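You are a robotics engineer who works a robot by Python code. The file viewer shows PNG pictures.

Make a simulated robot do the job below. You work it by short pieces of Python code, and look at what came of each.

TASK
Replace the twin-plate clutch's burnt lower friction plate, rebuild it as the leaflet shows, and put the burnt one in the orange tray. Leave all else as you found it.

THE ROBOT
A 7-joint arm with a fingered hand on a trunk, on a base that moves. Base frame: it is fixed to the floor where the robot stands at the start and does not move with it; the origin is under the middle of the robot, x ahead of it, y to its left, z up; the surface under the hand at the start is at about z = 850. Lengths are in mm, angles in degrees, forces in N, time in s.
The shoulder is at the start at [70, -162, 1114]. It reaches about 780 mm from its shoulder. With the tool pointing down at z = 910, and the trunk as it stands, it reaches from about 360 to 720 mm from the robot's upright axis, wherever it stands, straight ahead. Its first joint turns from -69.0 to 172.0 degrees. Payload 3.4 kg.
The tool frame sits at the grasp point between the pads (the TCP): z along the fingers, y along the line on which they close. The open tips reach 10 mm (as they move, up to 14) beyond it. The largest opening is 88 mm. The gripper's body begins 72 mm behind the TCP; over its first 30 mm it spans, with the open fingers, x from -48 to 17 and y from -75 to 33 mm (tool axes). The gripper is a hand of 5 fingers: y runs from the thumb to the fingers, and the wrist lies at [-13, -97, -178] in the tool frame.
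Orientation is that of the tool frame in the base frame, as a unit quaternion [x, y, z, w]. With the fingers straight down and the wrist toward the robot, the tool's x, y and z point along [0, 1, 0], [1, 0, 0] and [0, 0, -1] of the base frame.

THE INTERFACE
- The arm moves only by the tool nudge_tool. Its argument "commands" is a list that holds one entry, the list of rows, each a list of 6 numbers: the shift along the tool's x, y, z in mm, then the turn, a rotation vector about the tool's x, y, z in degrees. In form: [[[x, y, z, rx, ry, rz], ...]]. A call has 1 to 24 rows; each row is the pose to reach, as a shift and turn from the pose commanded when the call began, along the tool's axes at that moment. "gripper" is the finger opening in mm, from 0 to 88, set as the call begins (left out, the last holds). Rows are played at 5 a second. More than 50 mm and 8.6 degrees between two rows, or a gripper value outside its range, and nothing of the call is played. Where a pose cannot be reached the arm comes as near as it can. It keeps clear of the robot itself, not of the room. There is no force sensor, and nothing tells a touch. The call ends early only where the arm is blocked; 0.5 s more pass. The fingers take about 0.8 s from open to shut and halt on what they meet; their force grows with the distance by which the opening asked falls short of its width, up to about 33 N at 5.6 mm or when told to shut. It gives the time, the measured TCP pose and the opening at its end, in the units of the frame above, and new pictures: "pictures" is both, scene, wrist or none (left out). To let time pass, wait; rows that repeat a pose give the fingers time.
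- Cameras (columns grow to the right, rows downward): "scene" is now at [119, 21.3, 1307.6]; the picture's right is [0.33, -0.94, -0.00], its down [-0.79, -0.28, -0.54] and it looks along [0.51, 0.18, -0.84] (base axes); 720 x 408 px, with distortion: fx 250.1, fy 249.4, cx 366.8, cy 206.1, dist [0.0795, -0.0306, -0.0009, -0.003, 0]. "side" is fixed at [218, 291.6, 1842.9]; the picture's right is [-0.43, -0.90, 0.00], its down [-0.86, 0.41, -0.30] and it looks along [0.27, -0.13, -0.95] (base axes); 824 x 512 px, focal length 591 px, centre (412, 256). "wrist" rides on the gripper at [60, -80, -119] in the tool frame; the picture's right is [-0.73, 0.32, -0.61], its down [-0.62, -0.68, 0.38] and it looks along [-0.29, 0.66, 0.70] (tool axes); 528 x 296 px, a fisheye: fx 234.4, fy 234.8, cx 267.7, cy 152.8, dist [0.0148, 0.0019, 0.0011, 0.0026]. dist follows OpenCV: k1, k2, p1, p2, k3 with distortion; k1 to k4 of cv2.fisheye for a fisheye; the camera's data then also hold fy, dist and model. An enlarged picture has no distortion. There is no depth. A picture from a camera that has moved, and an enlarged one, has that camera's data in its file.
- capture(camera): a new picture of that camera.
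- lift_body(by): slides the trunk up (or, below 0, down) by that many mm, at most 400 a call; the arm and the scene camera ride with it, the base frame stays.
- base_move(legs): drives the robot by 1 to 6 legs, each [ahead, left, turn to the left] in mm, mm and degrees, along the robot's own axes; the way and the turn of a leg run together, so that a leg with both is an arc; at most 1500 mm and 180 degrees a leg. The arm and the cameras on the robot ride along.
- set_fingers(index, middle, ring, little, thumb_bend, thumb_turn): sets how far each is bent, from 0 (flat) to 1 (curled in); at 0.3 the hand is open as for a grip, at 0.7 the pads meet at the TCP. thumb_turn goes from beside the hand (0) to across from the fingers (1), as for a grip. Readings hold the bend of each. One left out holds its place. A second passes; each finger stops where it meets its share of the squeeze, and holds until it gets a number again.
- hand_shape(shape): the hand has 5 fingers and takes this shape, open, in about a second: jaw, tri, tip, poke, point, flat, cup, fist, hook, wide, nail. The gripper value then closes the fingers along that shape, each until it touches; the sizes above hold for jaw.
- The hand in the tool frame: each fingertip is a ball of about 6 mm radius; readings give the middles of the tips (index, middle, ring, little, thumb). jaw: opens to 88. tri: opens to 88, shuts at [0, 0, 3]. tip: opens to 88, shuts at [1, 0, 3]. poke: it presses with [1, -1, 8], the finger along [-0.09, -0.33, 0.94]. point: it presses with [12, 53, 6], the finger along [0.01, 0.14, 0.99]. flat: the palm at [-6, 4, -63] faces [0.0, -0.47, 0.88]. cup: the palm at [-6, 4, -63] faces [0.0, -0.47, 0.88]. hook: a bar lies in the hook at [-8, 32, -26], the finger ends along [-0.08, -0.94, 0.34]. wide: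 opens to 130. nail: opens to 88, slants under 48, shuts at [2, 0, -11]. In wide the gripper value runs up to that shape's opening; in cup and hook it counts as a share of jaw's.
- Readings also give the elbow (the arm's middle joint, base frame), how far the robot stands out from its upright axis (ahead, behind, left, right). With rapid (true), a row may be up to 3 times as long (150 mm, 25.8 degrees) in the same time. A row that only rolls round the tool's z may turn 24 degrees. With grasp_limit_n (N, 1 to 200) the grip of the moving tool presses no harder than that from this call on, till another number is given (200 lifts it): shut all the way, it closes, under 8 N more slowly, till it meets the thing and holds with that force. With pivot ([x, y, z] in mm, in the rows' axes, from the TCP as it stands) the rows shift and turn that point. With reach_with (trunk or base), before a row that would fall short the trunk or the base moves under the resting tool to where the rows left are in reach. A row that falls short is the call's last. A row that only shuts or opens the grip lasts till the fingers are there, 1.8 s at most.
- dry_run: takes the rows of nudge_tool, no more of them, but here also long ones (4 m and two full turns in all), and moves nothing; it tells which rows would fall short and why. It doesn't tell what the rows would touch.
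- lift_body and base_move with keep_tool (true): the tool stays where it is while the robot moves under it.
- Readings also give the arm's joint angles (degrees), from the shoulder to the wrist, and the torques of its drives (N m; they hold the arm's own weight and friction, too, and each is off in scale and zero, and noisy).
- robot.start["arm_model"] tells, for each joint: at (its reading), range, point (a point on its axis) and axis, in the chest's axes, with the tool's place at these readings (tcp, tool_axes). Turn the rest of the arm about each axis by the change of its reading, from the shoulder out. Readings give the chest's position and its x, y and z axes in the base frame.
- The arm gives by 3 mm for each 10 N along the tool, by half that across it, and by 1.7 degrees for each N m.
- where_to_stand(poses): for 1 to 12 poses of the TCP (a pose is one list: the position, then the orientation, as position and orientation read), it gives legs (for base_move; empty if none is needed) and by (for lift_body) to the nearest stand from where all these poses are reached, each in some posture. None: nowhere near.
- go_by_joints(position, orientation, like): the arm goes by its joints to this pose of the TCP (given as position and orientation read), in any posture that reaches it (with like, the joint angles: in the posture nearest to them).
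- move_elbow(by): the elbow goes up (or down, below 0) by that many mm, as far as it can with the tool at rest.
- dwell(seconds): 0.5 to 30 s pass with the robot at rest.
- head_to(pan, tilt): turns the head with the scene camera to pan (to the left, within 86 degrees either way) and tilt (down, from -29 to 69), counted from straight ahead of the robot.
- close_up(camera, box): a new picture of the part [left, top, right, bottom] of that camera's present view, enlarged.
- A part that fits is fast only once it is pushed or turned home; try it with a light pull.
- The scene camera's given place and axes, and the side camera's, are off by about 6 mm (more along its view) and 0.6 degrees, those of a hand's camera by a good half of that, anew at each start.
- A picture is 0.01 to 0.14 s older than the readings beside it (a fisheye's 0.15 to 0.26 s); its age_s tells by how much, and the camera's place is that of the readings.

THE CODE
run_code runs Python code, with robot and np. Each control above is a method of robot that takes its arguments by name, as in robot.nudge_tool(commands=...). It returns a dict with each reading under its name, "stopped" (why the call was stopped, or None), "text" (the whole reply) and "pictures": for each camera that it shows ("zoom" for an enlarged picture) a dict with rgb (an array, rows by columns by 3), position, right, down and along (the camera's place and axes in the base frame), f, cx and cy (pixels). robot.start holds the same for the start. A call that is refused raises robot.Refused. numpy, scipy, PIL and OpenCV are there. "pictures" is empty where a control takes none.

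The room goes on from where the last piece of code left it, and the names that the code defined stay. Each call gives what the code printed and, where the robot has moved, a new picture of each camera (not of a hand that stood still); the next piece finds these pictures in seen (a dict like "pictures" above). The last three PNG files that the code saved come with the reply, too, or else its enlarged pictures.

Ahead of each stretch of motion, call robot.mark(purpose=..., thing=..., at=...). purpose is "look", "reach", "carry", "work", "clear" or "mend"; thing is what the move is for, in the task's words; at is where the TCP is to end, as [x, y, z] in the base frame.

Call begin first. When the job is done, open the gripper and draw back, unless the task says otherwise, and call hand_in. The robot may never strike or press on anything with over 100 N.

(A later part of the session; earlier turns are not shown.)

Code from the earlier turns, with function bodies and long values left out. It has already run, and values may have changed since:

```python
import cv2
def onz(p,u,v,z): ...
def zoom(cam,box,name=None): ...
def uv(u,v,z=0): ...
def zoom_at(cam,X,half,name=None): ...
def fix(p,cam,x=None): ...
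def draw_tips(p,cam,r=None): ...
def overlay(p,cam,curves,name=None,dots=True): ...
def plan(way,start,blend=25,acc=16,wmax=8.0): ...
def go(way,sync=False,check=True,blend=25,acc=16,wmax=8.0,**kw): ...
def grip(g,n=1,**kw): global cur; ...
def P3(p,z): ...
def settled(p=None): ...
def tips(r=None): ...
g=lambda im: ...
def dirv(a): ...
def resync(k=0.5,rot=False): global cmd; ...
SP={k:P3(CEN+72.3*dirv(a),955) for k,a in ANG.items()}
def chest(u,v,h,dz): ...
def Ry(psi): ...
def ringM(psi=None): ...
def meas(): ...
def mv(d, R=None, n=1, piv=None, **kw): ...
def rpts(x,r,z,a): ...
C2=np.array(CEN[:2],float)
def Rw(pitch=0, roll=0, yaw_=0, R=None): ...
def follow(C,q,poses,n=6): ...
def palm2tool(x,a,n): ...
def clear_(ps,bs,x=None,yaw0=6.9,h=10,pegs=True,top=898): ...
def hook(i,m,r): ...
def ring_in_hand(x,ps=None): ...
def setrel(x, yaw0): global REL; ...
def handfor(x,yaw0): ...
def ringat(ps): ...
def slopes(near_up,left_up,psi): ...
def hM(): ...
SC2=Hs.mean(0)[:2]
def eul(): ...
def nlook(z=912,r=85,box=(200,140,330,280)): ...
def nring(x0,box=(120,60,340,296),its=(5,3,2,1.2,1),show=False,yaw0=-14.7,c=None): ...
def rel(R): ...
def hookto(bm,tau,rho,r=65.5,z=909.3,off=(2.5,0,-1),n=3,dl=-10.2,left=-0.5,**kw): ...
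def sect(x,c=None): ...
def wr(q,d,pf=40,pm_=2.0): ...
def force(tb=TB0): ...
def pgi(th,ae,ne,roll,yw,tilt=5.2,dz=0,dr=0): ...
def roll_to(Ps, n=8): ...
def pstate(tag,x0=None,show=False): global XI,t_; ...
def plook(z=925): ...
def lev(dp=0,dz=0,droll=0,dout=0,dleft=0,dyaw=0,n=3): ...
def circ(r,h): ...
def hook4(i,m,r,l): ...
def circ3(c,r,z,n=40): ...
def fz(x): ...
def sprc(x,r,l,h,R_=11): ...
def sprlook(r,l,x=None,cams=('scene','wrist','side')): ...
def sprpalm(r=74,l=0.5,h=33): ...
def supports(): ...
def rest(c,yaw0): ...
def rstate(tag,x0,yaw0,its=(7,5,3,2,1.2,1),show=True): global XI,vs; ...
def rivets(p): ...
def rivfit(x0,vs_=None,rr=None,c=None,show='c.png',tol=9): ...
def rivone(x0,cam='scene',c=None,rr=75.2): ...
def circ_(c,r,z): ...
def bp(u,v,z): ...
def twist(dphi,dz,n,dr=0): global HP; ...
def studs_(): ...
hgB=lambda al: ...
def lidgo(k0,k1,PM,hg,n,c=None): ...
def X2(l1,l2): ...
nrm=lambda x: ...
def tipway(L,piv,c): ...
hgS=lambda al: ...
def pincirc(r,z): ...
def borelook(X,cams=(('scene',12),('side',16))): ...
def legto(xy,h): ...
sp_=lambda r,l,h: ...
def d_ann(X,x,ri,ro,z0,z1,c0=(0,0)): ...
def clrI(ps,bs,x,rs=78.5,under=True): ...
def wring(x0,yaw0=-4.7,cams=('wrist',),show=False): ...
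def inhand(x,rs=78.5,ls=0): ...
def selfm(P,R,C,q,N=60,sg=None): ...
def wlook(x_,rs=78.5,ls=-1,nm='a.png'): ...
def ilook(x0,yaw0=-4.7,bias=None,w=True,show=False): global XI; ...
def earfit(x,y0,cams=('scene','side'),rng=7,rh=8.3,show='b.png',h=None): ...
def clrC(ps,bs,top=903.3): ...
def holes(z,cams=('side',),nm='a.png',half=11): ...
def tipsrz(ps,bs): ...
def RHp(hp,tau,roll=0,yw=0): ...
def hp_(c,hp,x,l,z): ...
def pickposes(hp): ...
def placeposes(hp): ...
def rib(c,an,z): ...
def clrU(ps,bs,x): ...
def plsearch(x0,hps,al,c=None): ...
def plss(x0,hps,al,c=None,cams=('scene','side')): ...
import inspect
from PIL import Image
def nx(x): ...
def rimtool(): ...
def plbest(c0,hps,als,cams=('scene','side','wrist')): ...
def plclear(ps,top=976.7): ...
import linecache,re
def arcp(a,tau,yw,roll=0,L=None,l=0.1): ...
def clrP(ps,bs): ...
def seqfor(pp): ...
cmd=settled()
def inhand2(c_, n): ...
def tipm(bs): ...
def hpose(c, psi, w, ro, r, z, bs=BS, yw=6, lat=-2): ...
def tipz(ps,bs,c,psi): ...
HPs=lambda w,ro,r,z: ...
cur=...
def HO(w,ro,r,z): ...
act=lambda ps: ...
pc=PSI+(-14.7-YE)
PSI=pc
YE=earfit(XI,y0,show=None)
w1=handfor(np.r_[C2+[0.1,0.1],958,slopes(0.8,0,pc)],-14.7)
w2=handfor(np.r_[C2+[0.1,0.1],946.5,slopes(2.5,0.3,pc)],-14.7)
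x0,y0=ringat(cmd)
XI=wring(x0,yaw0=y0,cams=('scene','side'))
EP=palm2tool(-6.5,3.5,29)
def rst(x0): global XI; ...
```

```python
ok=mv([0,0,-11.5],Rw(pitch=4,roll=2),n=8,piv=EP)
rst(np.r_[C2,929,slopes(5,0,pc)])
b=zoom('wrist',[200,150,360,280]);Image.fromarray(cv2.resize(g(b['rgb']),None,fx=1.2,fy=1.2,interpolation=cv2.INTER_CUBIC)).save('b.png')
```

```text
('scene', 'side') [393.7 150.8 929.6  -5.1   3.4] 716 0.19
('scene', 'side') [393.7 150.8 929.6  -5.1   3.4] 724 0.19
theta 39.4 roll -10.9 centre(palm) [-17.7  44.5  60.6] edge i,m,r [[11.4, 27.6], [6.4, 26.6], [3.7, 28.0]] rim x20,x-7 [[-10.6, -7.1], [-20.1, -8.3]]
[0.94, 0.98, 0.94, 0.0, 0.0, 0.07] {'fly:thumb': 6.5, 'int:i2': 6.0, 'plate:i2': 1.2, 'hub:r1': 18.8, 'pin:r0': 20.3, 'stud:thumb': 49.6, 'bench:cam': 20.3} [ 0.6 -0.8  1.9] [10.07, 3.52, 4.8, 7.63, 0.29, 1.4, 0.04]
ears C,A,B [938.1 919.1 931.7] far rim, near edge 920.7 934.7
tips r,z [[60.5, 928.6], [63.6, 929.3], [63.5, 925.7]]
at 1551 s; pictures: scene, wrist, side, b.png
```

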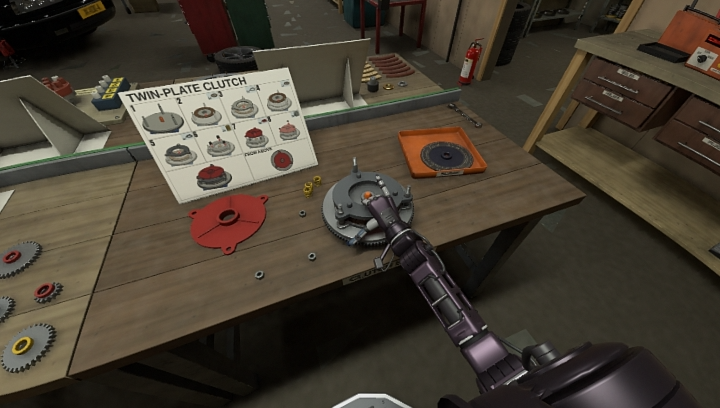

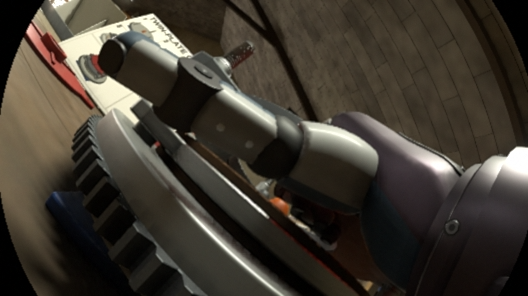

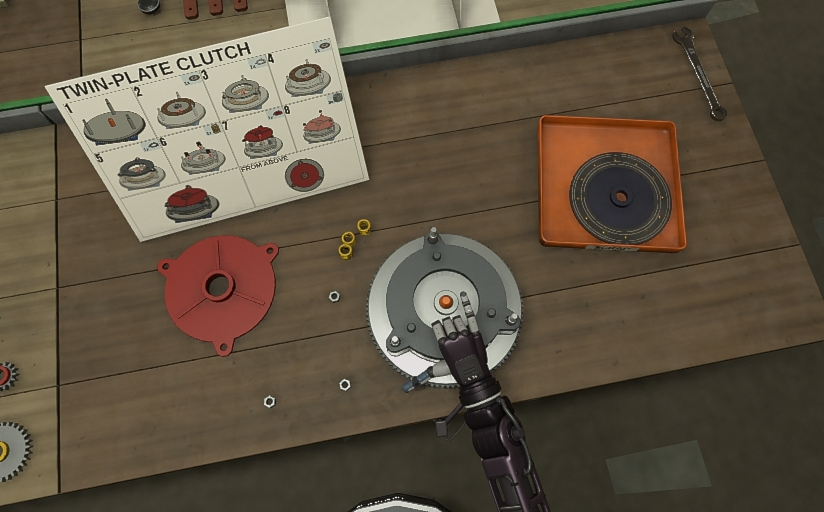

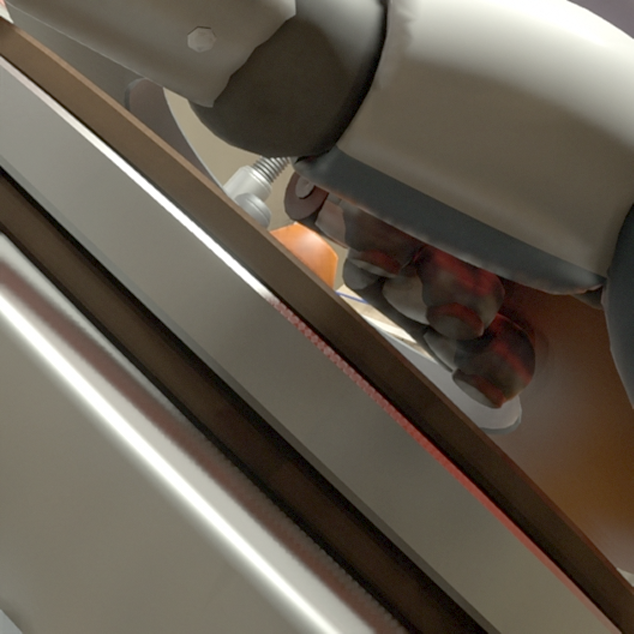

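```python
hook(.915,.915,.895)
rst(np.r_[C2,925,slopes(5,1,pc)])
TP=np.mean(cur['fingertips'][:3],0)
bs=cur['bend'][:3];pm,Rm=meas();A=pm+Rm@TP
for dp,dr,din in((8,4,0),(16,7,0),(22,9,0),(22,9,8),(22,9,14)):
    R=Rw(pitch=dp,roll=dr,R=Rm);p=A+dirv(PSI)*din-R@TP;t_=p+np.array(cur['fingertips'])[:3]@R.T
    print((dp,dr,din),clrP((p,R),bs),np.c_[np.hypot(*(t_[:,:2]-C2).T),t_[:,2]].round(1).tolist(),clear_((p,R),bs,XI,yaw0=-14.7)['meta'])
```

```text
1552.6 bend [0.88, 0.89, 0.88, 0.0, 0.0, 0.05] tips [[2.4, -12.2, -29.0], [-8.9, -15.7, -28.8], [-20.4, -18.8, -29.7], [89.3, -35.1, -76.2]] None
('scene', 'side') [393.7 150.9 921.2  -3.4   0.2] 778 0.23
('scene', 'side') [393.9 150.9 920.9  -2.4   1.1] 763 0.2
theta 36.9 roll -8.7 centre(palm) [-16.   37.1  66.6] edge i,m,r [[1.2, 35.4], [-3.2, 34.5], [-5.0, 35.9]] rim x20,x-7 [[-22.7, 2.1], [-31.1, 1.0]]
[0.88, 0.89, 0.88, 0.0, 0.0, 0.05] {'fly:palm': 5.2, 'int:i2': 1.6, 'plate:i2': -3.2, 'hub:m1': 10.7, 'pin:m1': 16.6, 'stud:thumb': 47.9, 'bench:cam': 19.0} [-2.2 -1.   2.3] [8.84, 3.8, 3.7, 7.35, 0.38, 1.24, -0.03]
ears C,A,B [924.  916.2 922.5] far rim, near edge 916.9 923.2
tips r,z [[50.2, 922.6], [48.1, 920.9], [49.7, 920.1]]
(8, 4, 0) {'fly:i2': 16.0, 'int:i2': 2.5, 'plate:i2': -2.3, 'hub:m1': 8.8, 'pin:r0': 12.7, 'stud:thumb': 48.3, 'bench:cam': 41.0} [[49.8, 923.0], [48.1, 920.6], [49.8, 919.1]] -1.4
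(16, 7, 0) {'fly:i2': 16.6, 'int:i2': 3.1, 'plate:i2': -1.7, 'hub:m1': 6.3, 'pin:m0': 8.0, 'stud:thumb': 47.9, 'bench:cam': 61.7} [[49.6, 923.6], [48.1, 920.6], [49.9, 918.6]] 4.1
(22, 9, 0) {'fly:i2': 17.1, 'int:i2': 3.6, 'plate:i2': -1.2, 'hub:r1': 4.2, 'pin:m0': 4.6, 'stud:palm': 47.1, 'bench:i2': 64.6} [[49.4, 923.9], [48.1, 920.6], [50.0, 918.3]] 8.7
(22, 9, 8) {'fly:i2': 17.1, 'int:i2': 3.6, 'plate:i2': -1.2, 'hub:r1': -1.2, 'pin:r0': -1.0, 'stud:thumb': 39.8, 'bench:i2': 64.6} [[41.8, 923.9], [40.2, 920.6], [42.1, 918.3]] 6.6
(22, 9, 14) {'fly:i2': 17.1, 'int:i2': 3.6, 'plate:i2': -1.2, 'hub:m1': -5.0, 'pin:r0': -3.6, 'stud:thumb': 34.3, 'bench:i2': 64.6} [[36.2, 923.9], [34.2, 920.6], [36.3, 918.3]] 6.7
at 1553 s; pictures: scene, wrist, side, 6901_zoom.png, 6903_zoom.png, 6905_zoom.png
```

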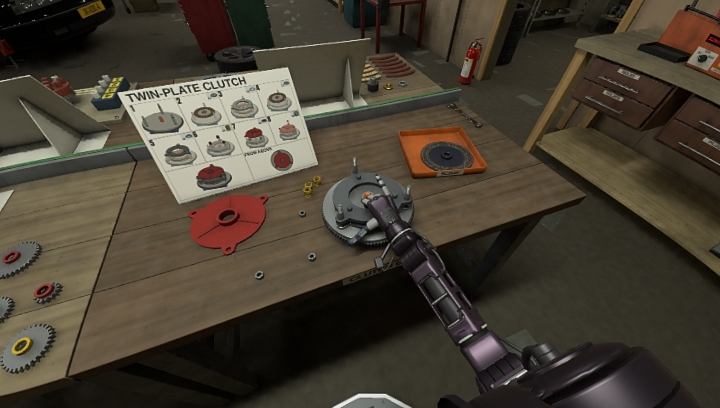

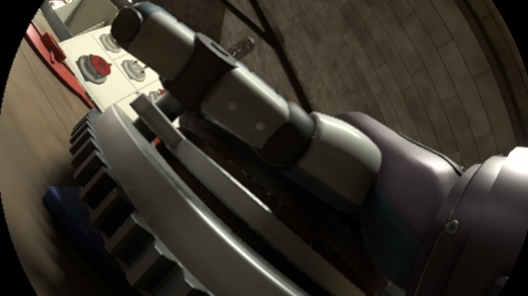

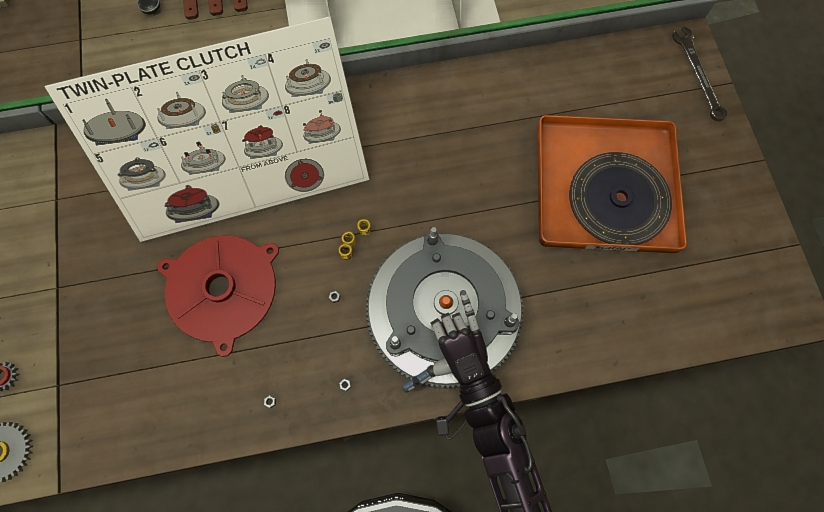

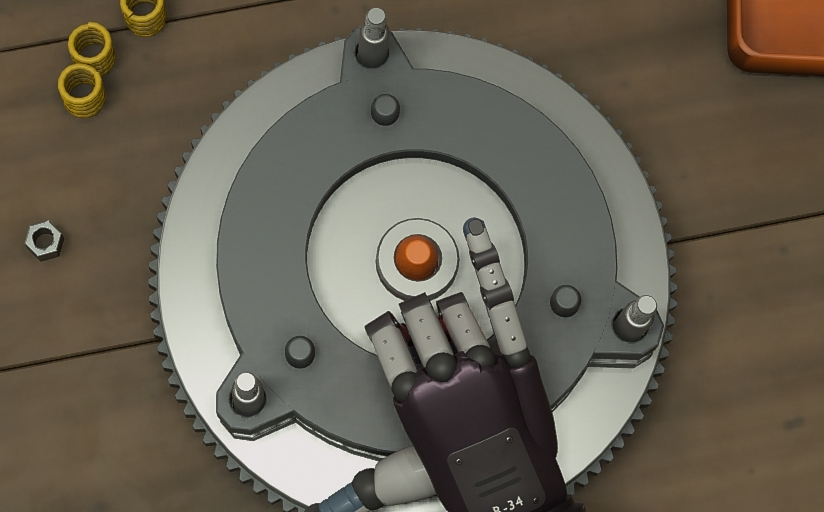

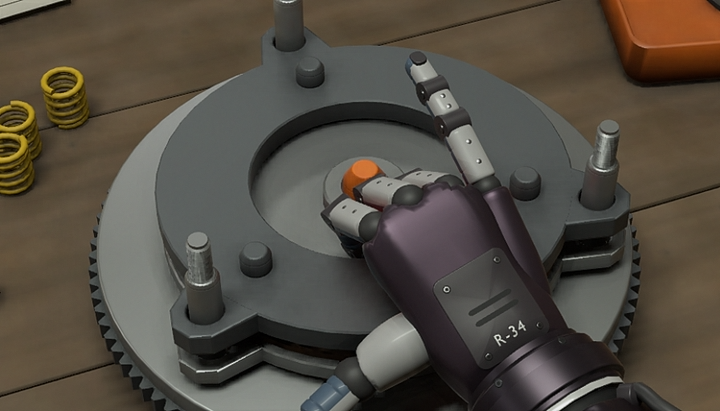

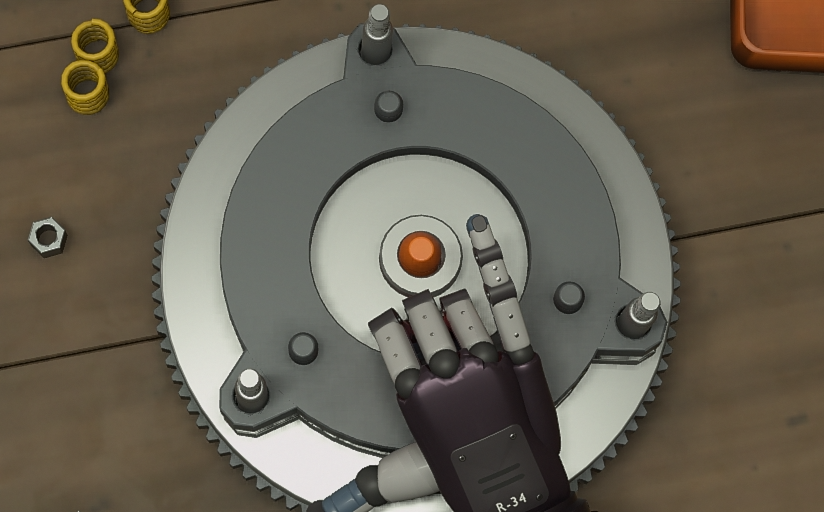

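```python
robot.mark(purpose='clear',thing='pressure ring',at=[400,200,1000])
ok=mv([-3.5,0,0.5],Rw(pitch=6,roll=3),n=5,piv=TP)
hook(.872,.875,.865)
rst(np.r_[C2,917,0,0])
```

```text
1555.5 bend [0.89, 0.88, 0.87, 0.0, 0.04, 0.0] tips [[1.3, -11.5, -30.3], [-9.3, -15.5, -27.9], [-21.1, -17.5, -28.8], [89.6, -38.0, -75.0]] None
('scene', 'side') [393.6 150.5 916.9   0.3   0.7] 783 0.2
('scene', 'side') [393.6 150.4 916.8   0.3   0.7] 781 0.2
theta 27.4 roll -4.4 centre(palm) [-18.8  37.2  64.6] edge i,m,r [[-2.7, 41.7], [-7.5, 40.4], [-9.3, 40.7]] rim x20,x-7 [[-33.0, 13.5], [-40.9, 11.8]]
[0.89, 0.88, 0.87, 0.0, 0.04, 0.0] {'fly:palm': 16.3, 'int:i2': 3.1, 'plate:i2': -1.7, 'hub:m1': 7.8, 'pin:r0': 12.1, 'stud:thumb': 46.4, 'bench:cam': 38.4} [0.6 1.1 1.2] [4.49, 3.86, 1.95, 3.39, 0.21, 0.26, 0.09]
ears C,A,B [918.  917.1 915.5] far rim, near edge 917.1 916.7
tips r,z [[49.6, 924.7], [46.4, 920.7], [47.2, 920.3]]
at 1556 s; pictures: scene, wrist, side, 6917_zoom.png, 6919_zoom.png, 6921_zoom.png
```

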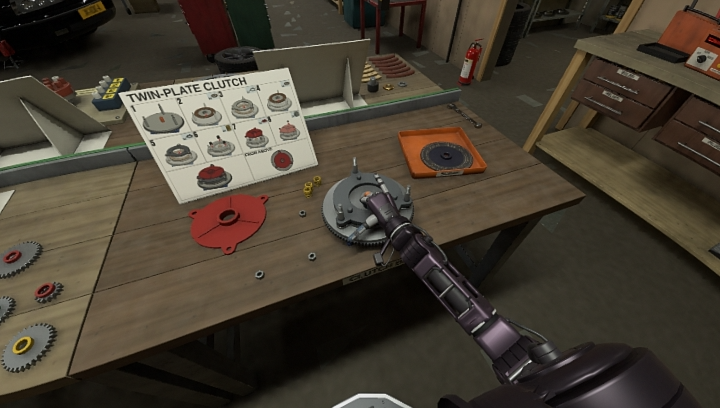

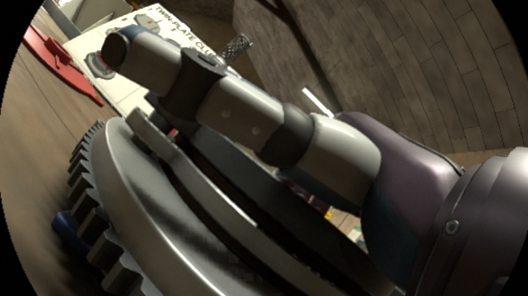

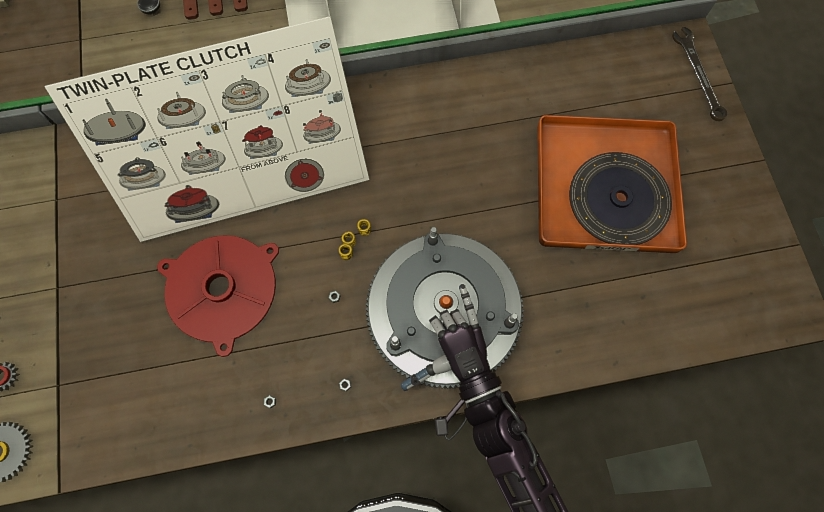

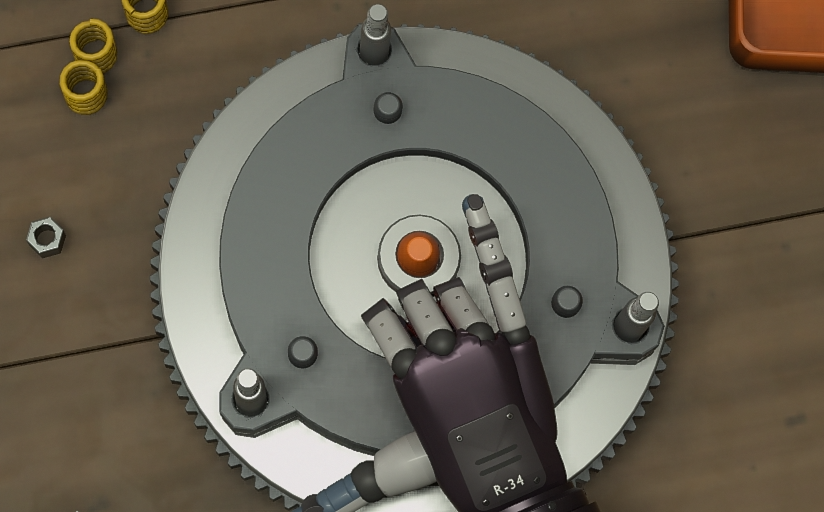

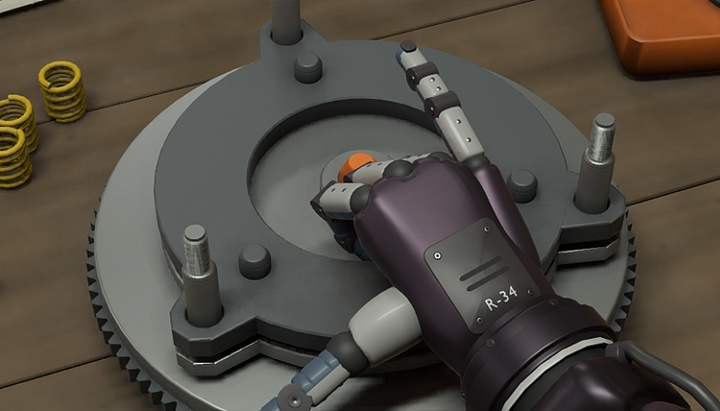

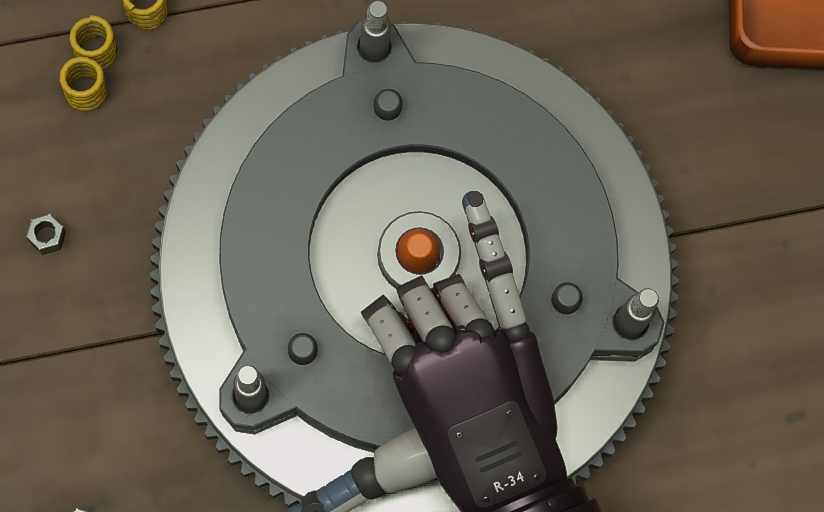

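```python
A=cmd[0]+cmd[1]@TP;i_=dirv(PSI)
atp2=lambda p,R:(p-R@TP,R)
way=[(*atp2(A+i_*3.5+[0,0,4],Rw(pitch=1.5,roll=1)),3,2),(*atp2(A+i_*6+[0,0,22],Rw(pitch=6,roll=3)),10,8),(*atp2(A+i_*10+[0,15,135],Rw(pitch=32,roll=5)),30)]
ps=plan(way,cmd,acc=7,wmax=5);eo=meas()[0]-cmd[0];XS_=np.r_[C2,916.3,0,0]
for p_ in ps[:9]: print(min(clrP((p_[0]+eo,p_[1]),(.872,.875,.865)).items(),key=lambda k:k[1]),min(clear_((p_[0]+eo,p_[1]),(.872,.875,.865),XS_,yaw0=-14.7).items(),key=lambda k:k[1]))
ok=go(way,acc=7,wmax=5)
cur=robot.hand_shape(shape='tri');print(cur['fingertips'])
XI=wring(XS_,yaw0=-14.7,cams=('scene','side'))
a_=zoom_at('side',[578,238,875],26);Image.fromarray(g(a_['rgb'])).save('a.png')
b_=zoom_at('scene',[578,238,868],16);Image.fromarray(g(b_['rgb'])).save('b.png')
print(SP)
```

```text
('plate:i2', -0.9) ('i2', -1.2)
('plate:i2', 2.2) ('i2', 0.4)
('plate:i2', 8.3) ('i2', 2.4)
('pin:r1', 14.7) ('i2', 9.4)
('pin:r1', 22.0) ('i2', 21.3)
('pin:r1', 35.1) ('i2', 37.2)
('stud:thumb', 50.7) ('stud:thumb', 50.7)
('stud:i1', 61.6) ('stud:i1', 61.6)
('stud:i1', 68.3) ('stud:i1', 68.3)
t 1559.3 tcp [ 386.55  184.24 1036.91] yaw -4.6 tilt [24.31  3.89] err [ 1.42 -0.62  1.19] (end [ 1.97 -1.76 -0.42] ) gap 87.0 q [40.7, 54.8, -38.8, 117.8, 33.9, -56.4, 44.8] tq [8.5, 3.98, 5.53, 1.27, -0.2, 0.62, -0.07]
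[[6.5, 48.1, 3.6], [-7.4, 49.8, 3.2], [-20.9, -6.2, -45.9], [-31.2, -6.9, -49.7], [5.2, -51.2, 1.3]]
('scene', 'side') [393.2 151.2 919.    0.4   0.1] 813 0.27
{'A': array([464.08, 131.39, 955.  ]), 'C': array([375.07, 219.47, 955.  ]), 'B': array([343.29,  98.34, 955.  ])}
at 1560 s; pictures: scene, wrist, side, a.png, b.png
```

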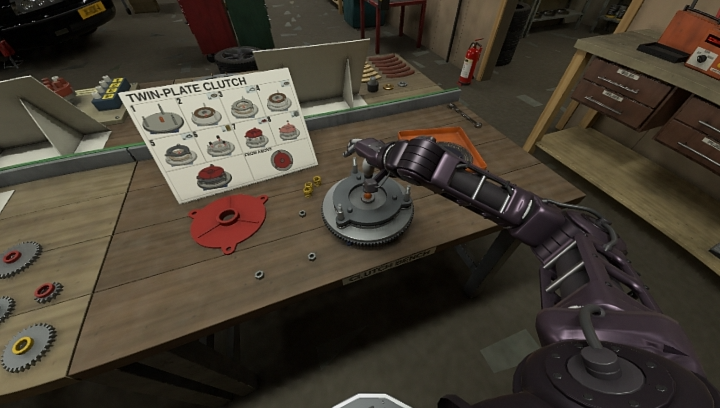

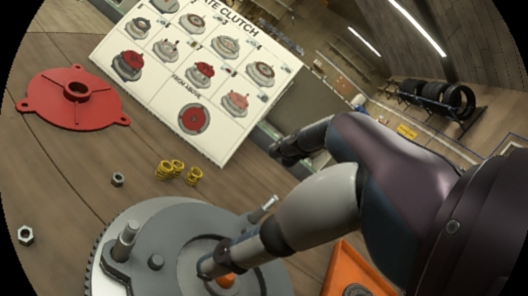

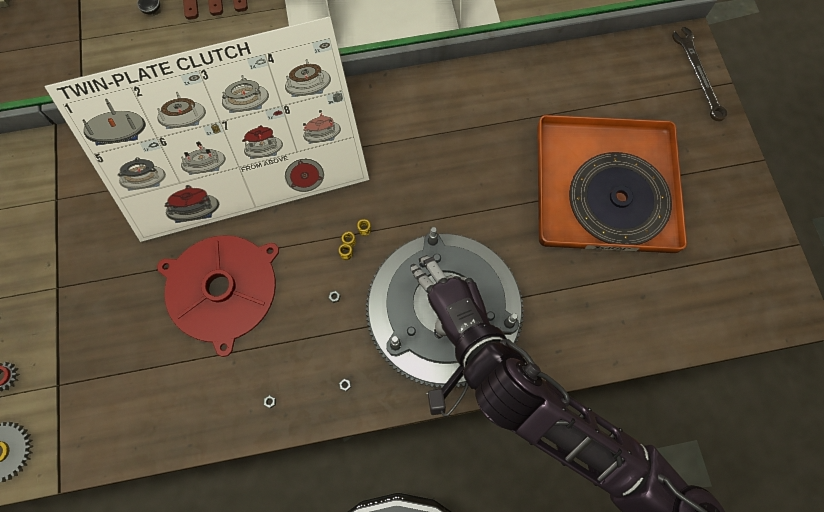

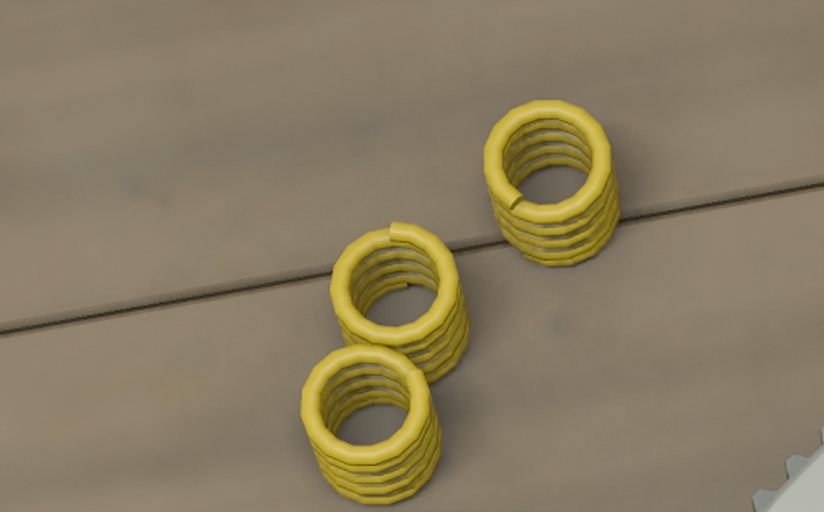

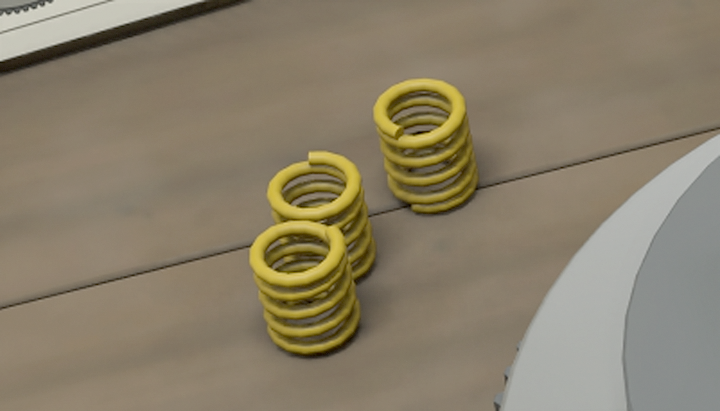

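```python
qa=fix(a_,'side');qb=fix(b_,'scene');SPR=[]
for (u1,v1),(u2,v2) in(((367,404),(297,255)),((395,283),(314,187)),((548,161),(420,113))):
    A_=onz(qa,u1,v1,875.5);B_=onz(qb,u2,v2,875.5);print(A_.round(1),B_.round(1));SPR.append(A_[:2])
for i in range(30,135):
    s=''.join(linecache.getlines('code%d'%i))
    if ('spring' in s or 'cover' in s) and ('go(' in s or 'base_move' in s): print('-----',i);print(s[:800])
```

```text
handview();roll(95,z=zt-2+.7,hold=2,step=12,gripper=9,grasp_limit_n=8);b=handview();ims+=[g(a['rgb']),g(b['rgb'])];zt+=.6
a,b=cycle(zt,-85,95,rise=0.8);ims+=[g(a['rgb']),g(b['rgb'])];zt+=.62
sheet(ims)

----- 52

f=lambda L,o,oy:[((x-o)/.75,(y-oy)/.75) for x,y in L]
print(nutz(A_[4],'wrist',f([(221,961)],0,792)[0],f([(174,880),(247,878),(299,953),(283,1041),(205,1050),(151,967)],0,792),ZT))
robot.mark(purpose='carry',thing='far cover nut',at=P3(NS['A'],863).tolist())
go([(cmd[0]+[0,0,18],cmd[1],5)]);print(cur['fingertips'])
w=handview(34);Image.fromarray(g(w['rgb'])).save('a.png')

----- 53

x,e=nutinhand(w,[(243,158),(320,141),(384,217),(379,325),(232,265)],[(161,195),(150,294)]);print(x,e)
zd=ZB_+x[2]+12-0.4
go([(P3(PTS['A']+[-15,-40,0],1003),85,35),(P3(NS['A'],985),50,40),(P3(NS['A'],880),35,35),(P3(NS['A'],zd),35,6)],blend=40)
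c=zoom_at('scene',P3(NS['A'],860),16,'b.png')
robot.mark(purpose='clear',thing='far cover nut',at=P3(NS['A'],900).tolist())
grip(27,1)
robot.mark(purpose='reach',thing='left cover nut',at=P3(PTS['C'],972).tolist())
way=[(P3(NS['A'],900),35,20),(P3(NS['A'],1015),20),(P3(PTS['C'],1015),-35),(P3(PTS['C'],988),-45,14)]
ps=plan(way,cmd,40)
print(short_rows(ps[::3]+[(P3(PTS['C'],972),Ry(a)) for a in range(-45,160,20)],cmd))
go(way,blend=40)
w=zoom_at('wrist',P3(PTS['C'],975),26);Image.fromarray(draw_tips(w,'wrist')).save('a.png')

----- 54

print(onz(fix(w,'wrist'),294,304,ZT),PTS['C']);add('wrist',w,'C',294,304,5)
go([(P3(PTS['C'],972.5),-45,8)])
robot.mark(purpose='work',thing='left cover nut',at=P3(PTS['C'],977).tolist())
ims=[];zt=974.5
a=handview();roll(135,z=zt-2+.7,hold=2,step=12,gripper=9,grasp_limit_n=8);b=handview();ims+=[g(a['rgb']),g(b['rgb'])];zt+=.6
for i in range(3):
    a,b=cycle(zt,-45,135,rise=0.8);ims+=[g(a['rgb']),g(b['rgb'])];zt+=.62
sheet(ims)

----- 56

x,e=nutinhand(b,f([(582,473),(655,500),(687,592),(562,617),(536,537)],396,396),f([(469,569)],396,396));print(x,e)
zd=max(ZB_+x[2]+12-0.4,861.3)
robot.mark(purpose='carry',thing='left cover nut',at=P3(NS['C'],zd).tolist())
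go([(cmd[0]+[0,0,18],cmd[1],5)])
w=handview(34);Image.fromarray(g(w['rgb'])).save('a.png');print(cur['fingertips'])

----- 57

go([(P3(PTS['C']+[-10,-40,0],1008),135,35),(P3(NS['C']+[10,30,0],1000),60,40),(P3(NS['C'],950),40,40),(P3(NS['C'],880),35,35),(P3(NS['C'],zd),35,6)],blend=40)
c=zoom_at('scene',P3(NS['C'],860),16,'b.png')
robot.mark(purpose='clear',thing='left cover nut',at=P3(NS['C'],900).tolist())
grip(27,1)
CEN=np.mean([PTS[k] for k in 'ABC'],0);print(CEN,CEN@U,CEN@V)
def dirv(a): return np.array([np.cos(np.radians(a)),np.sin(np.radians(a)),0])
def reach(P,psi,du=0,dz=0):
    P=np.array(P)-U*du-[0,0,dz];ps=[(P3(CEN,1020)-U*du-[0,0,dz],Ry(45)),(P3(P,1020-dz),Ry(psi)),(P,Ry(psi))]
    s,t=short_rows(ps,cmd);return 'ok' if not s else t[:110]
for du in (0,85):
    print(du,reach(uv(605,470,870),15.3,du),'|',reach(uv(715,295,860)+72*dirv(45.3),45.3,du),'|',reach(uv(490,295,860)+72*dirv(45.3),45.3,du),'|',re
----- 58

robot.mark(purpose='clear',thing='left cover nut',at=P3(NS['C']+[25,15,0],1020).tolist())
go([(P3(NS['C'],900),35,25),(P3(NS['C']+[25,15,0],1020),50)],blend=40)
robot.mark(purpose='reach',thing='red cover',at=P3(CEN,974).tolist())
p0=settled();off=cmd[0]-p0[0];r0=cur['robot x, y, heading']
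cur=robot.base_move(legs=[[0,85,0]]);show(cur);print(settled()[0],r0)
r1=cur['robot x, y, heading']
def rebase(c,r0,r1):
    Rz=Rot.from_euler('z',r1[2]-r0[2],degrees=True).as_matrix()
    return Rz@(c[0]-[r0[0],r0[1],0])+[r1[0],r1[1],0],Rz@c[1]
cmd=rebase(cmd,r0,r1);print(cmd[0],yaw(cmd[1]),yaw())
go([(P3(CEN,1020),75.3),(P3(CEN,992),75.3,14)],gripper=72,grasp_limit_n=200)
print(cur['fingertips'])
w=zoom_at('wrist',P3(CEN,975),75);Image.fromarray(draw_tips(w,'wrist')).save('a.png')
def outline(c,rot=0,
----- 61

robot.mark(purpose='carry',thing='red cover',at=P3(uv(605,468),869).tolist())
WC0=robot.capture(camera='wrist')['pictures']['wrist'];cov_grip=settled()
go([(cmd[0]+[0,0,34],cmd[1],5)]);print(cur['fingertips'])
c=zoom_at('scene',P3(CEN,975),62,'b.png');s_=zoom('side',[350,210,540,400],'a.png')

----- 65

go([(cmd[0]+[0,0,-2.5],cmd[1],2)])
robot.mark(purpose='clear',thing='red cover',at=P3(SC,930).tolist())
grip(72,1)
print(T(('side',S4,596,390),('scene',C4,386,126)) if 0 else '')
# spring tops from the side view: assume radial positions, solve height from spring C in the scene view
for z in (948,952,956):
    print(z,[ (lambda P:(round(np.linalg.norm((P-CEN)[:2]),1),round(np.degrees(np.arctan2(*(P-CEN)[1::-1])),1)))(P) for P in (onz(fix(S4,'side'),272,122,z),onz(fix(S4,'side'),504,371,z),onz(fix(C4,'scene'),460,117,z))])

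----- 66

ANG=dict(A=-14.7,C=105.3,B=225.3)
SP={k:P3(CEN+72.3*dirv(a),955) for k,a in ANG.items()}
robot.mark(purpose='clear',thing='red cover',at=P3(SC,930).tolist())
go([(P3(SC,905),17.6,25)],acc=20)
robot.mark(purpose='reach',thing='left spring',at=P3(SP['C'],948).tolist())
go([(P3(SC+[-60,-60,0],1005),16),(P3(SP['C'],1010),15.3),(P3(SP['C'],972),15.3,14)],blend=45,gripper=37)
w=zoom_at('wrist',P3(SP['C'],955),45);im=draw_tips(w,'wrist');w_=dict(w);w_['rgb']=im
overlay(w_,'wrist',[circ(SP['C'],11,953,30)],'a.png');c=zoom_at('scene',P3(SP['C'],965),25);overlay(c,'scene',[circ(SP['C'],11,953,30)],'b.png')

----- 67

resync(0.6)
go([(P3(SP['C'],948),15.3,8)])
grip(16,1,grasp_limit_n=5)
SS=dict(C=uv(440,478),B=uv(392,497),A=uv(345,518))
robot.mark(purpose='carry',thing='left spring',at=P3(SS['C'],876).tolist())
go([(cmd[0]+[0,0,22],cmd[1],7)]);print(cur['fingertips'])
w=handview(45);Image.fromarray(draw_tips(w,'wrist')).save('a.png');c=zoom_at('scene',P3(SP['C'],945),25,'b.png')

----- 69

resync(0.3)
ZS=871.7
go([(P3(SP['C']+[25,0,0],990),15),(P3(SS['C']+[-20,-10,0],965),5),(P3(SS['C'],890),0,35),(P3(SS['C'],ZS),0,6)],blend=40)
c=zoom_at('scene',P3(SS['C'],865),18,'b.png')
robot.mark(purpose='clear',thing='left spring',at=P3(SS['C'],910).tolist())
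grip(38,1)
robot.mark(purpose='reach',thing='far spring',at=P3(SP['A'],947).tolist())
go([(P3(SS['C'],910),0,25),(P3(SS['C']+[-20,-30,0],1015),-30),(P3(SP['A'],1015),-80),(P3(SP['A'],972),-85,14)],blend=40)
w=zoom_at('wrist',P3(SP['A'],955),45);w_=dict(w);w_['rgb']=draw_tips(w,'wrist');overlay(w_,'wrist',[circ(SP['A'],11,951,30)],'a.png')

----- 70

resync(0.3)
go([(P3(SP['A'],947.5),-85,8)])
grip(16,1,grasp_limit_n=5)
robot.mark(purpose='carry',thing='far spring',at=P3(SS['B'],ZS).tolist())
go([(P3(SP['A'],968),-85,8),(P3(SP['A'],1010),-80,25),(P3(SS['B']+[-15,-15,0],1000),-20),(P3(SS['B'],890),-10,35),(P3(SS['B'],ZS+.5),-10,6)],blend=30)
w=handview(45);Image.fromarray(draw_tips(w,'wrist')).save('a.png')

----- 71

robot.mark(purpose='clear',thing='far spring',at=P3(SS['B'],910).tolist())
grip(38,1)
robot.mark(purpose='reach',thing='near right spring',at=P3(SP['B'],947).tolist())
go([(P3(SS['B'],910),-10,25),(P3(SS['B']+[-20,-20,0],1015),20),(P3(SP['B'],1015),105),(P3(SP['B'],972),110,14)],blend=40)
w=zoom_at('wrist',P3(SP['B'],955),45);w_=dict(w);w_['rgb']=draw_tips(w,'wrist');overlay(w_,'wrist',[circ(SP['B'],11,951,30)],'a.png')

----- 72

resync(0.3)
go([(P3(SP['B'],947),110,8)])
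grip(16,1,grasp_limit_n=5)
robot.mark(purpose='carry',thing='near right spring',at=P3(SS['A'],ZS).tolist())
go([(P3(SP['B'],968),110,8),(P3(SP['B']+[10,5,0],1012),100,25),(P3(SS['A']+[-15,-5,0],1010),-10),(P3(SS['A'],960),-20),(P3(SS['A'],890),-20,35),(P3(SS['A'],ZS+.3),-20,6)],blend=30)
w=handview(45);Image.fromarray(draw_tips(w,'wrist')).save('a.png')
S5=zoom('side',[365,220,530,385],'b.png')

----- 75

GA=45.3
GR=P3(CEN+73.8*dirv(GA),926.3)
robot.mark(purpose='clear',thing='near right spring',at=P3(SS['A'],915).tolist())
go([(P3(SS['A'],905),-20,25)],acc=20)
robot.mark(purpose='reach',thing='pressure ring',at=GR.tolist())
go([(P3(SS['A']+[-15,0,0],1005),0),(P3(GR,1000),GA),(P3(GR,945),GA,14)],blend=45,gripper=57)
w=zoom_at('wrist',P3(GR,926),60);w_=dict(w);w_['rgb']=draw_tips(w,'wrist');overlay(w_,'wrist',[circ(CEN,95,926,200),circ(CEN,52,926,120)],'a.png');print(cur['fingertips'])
at 1560 s; pictures: none, as the robot has not moved
```

```python
for (u1,v1),(u2,v2) in(((367,404),(297,255)),((395,283),(314,187)),((548,161),(420,113))):
    print(onz(qa,u1,v1,875.5).round(1),onz(qb,u2,v2,875.5).round(1))
ps_=robot.capture(camera='side')['pictures']['side'];NB=[onz(fix(ps_,'side'),u,v,862.5) for u,v in((334,296),(269,401),(345,384))];print(np.round(NB,1))
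hi=lambda P,z=1005:P3(P,z)
SQ=[(hi(SPR[2]),Ry(-30)),(P3(SPR[2],872),Ry(-30)),(hi(SP['A']),Ry(-85)),(P3(SP['A'],947),Ry(-85)),(hi(SPR[0]),Ry(0)),(hi(SPR[0]),Ry(82)),(P3(SPR[0],872),Ry(82)),(hi(SP['B']),Ry(110)),(P3(SP['B'],947),Ry(110)),(hi(SPR[1]),Ry(15)),(P3(SPR[1],872),Ry(15)),(hi(SP['C']),Ry(15)),(P3(SP['C'],947),Ry(15)),
    (hi(SC2),Ry(17.6)),(P3(SC2,870),Ry(17.6)),(hi(SC2,1015),Ry(17.6)),(hi(C2,1015),Ry(75.3)),(P3(C2,974),Ry(75.3))]
for u,v,dz in[(405,-114,100),(450,-114,100),(490,-114,100),(450,-80,100),(405,-80,100),(450,-114,0),(450,-150,100)]:
    C=chest(u,v,-13.5,dz+4);o=follow(C,np.array([100,45,-115,115,80,-50,40.]),[SQ[0]]+SQ,n=3);print((u,v,dz),[k[0] for k in o])
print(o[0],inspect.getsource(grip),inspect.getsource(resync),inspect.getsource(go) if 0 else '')
```

```text
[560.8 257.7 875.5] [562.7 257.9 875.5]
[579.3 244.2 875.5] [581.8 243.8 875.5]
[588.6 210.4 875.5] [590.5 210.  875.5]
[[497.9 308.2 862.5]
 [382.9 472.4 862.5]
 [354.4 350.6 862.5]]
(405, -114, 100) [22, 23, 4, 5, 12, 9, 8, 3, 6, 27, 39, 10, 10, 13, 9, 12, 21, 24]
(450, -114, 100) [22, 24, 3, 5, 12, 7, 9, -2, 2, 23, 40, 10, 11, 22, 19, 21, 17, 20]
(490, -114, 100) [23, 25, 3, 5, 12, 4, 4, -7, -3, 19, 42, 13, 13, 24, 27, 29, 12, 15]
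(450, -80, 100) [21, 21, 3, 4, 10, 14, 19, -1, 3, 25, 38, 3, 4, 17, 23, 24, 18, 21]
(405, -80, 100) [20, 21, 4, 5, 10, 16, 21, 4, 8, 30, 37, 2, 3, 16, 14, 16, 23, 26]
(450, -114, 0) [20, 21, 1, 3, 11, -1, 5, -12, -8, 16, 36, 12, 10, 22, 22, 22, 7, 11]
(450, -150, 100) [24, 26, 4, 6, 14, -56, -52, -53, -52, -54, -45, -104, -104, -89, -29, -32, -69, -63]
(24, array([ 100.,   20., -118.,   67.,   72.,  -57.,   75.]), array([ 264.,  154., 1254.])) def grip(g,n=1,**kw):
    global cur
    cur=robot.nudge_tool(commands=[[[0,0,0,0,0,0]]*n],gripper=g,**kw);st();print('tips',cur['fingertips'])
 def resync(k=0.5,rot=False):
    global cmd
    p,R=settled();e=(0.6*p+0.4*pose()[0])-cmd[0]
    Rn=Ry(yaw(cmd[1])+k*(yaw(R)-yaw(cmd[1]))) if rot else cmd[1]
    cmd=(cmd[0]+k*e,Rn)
at 1560 s; pictures: none, as the robot has not moved
```

```python
SPR=[np.array([561.3,257.7]),np.array([580.,244.1]),np.array([589.2,210.3])]
robot.mark(purpose='reach',thing='first spring',at=[589.2,210.3,872])
leg=legto(uv(405,-114,0)[:2],-13.5);print(leg)
cur=robot.base_move(legs=[leg]);print(cur['stopped'],cur['robot x, y, heading'])
cur=robot.move_elbow(by=1270-cur['elbow'][2]);print(cur['stopped'],cur['joint angles'],cur['elbow']);cmd=settled();print(cmd[0])
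ok=go([(P3(SPR[2]+[-12,-10],1005),Ry(0),40,35),(P3(SPR[2],925),Ry(0),30,10),(P3(SPR[2],896),Ry(0),12)],gripper=38)
def sprview(P,z,half=45):
    w=zoom_at('wrist',P3(P,z),half);w_=dict(w);w_['rgb']=draw_tips(w,'wrist');overlay(w_,'wrist',[circ3(P,11,z),circ3(P,7.5,z)],'a.png');return w
w=sprview(SPR[2],875.5);print(tips().round(1),meas()[0]-cmd[0],cur['fingertips'])
```

```text
[111.0, -48.7, 0.1]
None [-15.1, 416.3, -13.0]
None [91.5, 63.9, -104.4, 117.8, 24.0, -40.9, 80.8] [111.6, -48.9, 1211.8]
[ 486.03  111.27 1035.8 ]
t 1566.6 tcp [591.16 210.73 896.33] yaw -0.0 tilt [-0.15  0.03] err [1.96 0.43 0.33] (end [ 1.6  0.9 -0.5] ) gap 35.6 q [86.4, 22.2, -113.6, 70.8, 61.9, -38.8, 56.5] tq [14.62, -0.52, 5.01, -0.93, -0.22, 0.24, 0.05]
[[615.7 218.  892.9]
 [615.5 204.3 893.9]
 [585.1 189.8 942.2]
 [584.2 181.1 947.9]
 [566.3 210.8 893.7]] [ 1.78  0.67 -0.09] [[7.3, 24.5, 3.4], [-6.4, 24.3, 2.4], [-20.9, -6.2, -45.9], [-29.6, -7.1, -51.6], [0.0, -24.9, 2.7]]
at 1567 s; pictures: scene, wrist, side, a.png
```

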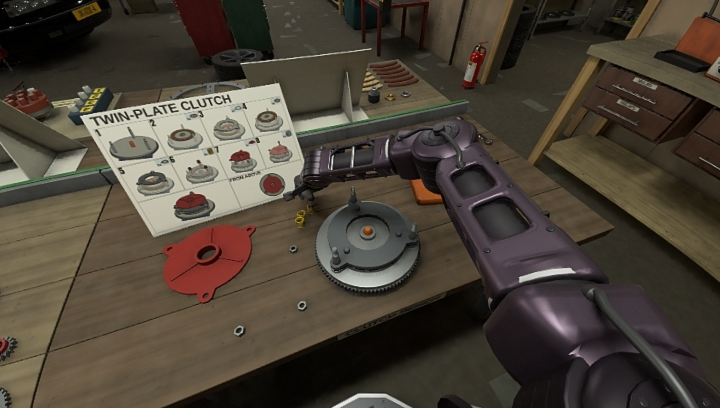

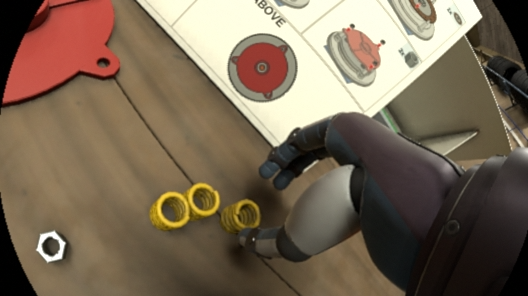

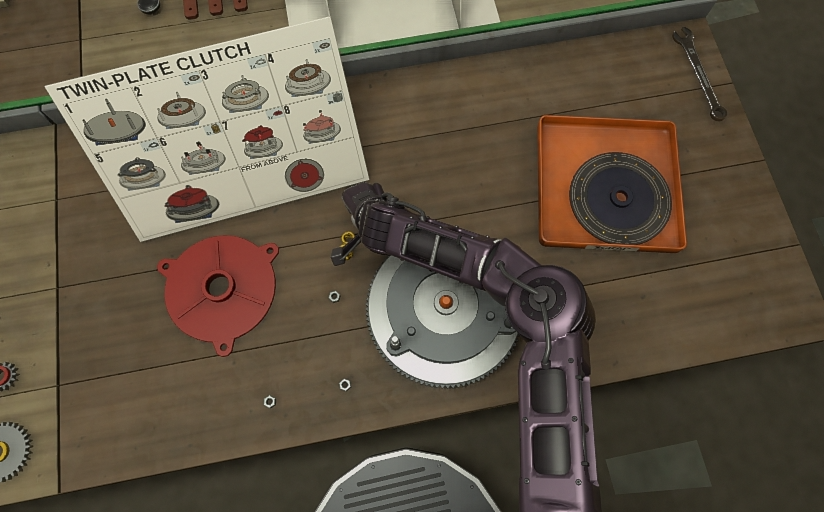

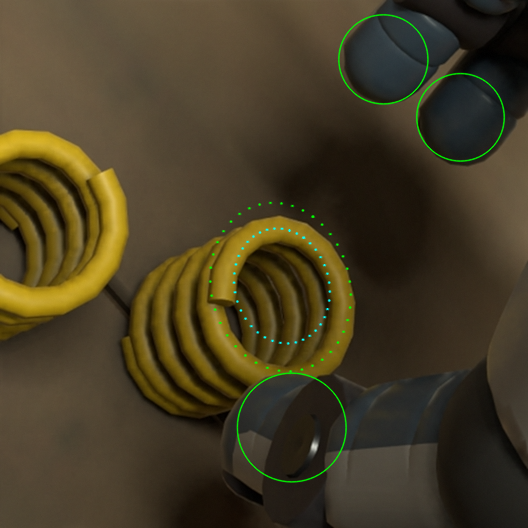

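```python
Pw=onz(fix(w,'wrist'),283,300,875.5);er=meas()[0]-cmd[0];print(Pw,er)
ok=go([(P3(Pw,871.7)-er*[1,1,0.5],Ry(0),8)])
grip(16,1,grasp_limit_n=5)
robot.mark(purpose='carry',thing='first spring (onto the far peg)',at=[float(SP['A'][0]),float(SP['A'][1]),947.])
ok=go([(cmd[0]+[0,0,30],Ry(0),14,10),(P3(SPR[2]+[-25,-8],1015),Ry(-30),38,40),(P3(SP['A'],1012),Ry(-83),32,14),(P3(SP['A'],966),Ry(-85),12)],acc=9)
def pegview(k):
    c=zoom_at('scene',P3(SP[k],945),14);c2=dict(c,rgb=g(c['rgb']));overlay(c2,'scene',[circ3(SP[k],6.5,926.3),circ3(SP[k],11,cmd[0][2]-21.2)],'b.png')
    w=zoom_at('wrist',P3(SP[k],948),42);w2=dict(w,rgb=g(w['rgb']));overlay(w2,'wrist',[circ3(SP[k],6.5,926.3),circ3(SP[k],5,936.3),circ3(SP[k],11,cmd[0][2]-21.2)],'a.png');print(meas()[0]-cmd[0],cur['fingertips']);return w,c
w,c=pegview('A')
```

```text
[587.41 209.35 875.5 ] [ 1.78  0.67 -0.09]
t 1567.8 tcp [586.75 209.71 871.83] yaw -0.1 tilt [-0.12  0.07] err [1.12 1.02 0.08] (end [ 0.17  1.21 -1.74] ) gap 35.6 q [83.5, 22.1, -113.6, 69.6, 58.7, -37.2, 58.1] tq [14.47, -1.03, 5.15, -0.66, -0.22, 0.19, 0.03]
t 1568.9 tcp [585.71 209.01 871.48] yaw -0.1 tilt [-0.06  0.01] err [ 0.08  0.32 -0.26] (end [-0.63  1.51 -1.44] ) gap 19.1 q [83.4, 22.1, -113.6, 69.6, 58.6, -37.1, 58.1] tq [14.53, -0.36, 5.19, -0.87, -0.16, 0.27, -0.01]
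tips [[7.3, 14.9, 3.0], [-7.0, 15.2, 2.8], [-21.9, -5.9, -49.7], [-31.4, -7.4, -55.1], [-0.7, -15.4, 2.0]]
t 1573.5 tcp [464.15 132.22 966.77] yaw -84.8 tilt [-0.19 -0.02] err [0.07 0.83 0.77] (end [-1.48  2.91  1.1 ] ) gap 17.6 q [114.3, 15.8, -142.6, 94.1, 88.6, -73.9, 142.6] tq [13.87, -0.45, 3.41, -1.8, -0.22, -0.4, -0.02]
[-0.7   1.87  0.93] [[7.3, 14.0, 3.7], [-6.8, 13.7, 3.1], [-21.4, -4.7, -52.9], [-30.1, -6.0, -58.2], [0.9, -14.7, 1.5]]
at 1573 s; pictures: scene, wrist, side, b.png, a.png
```

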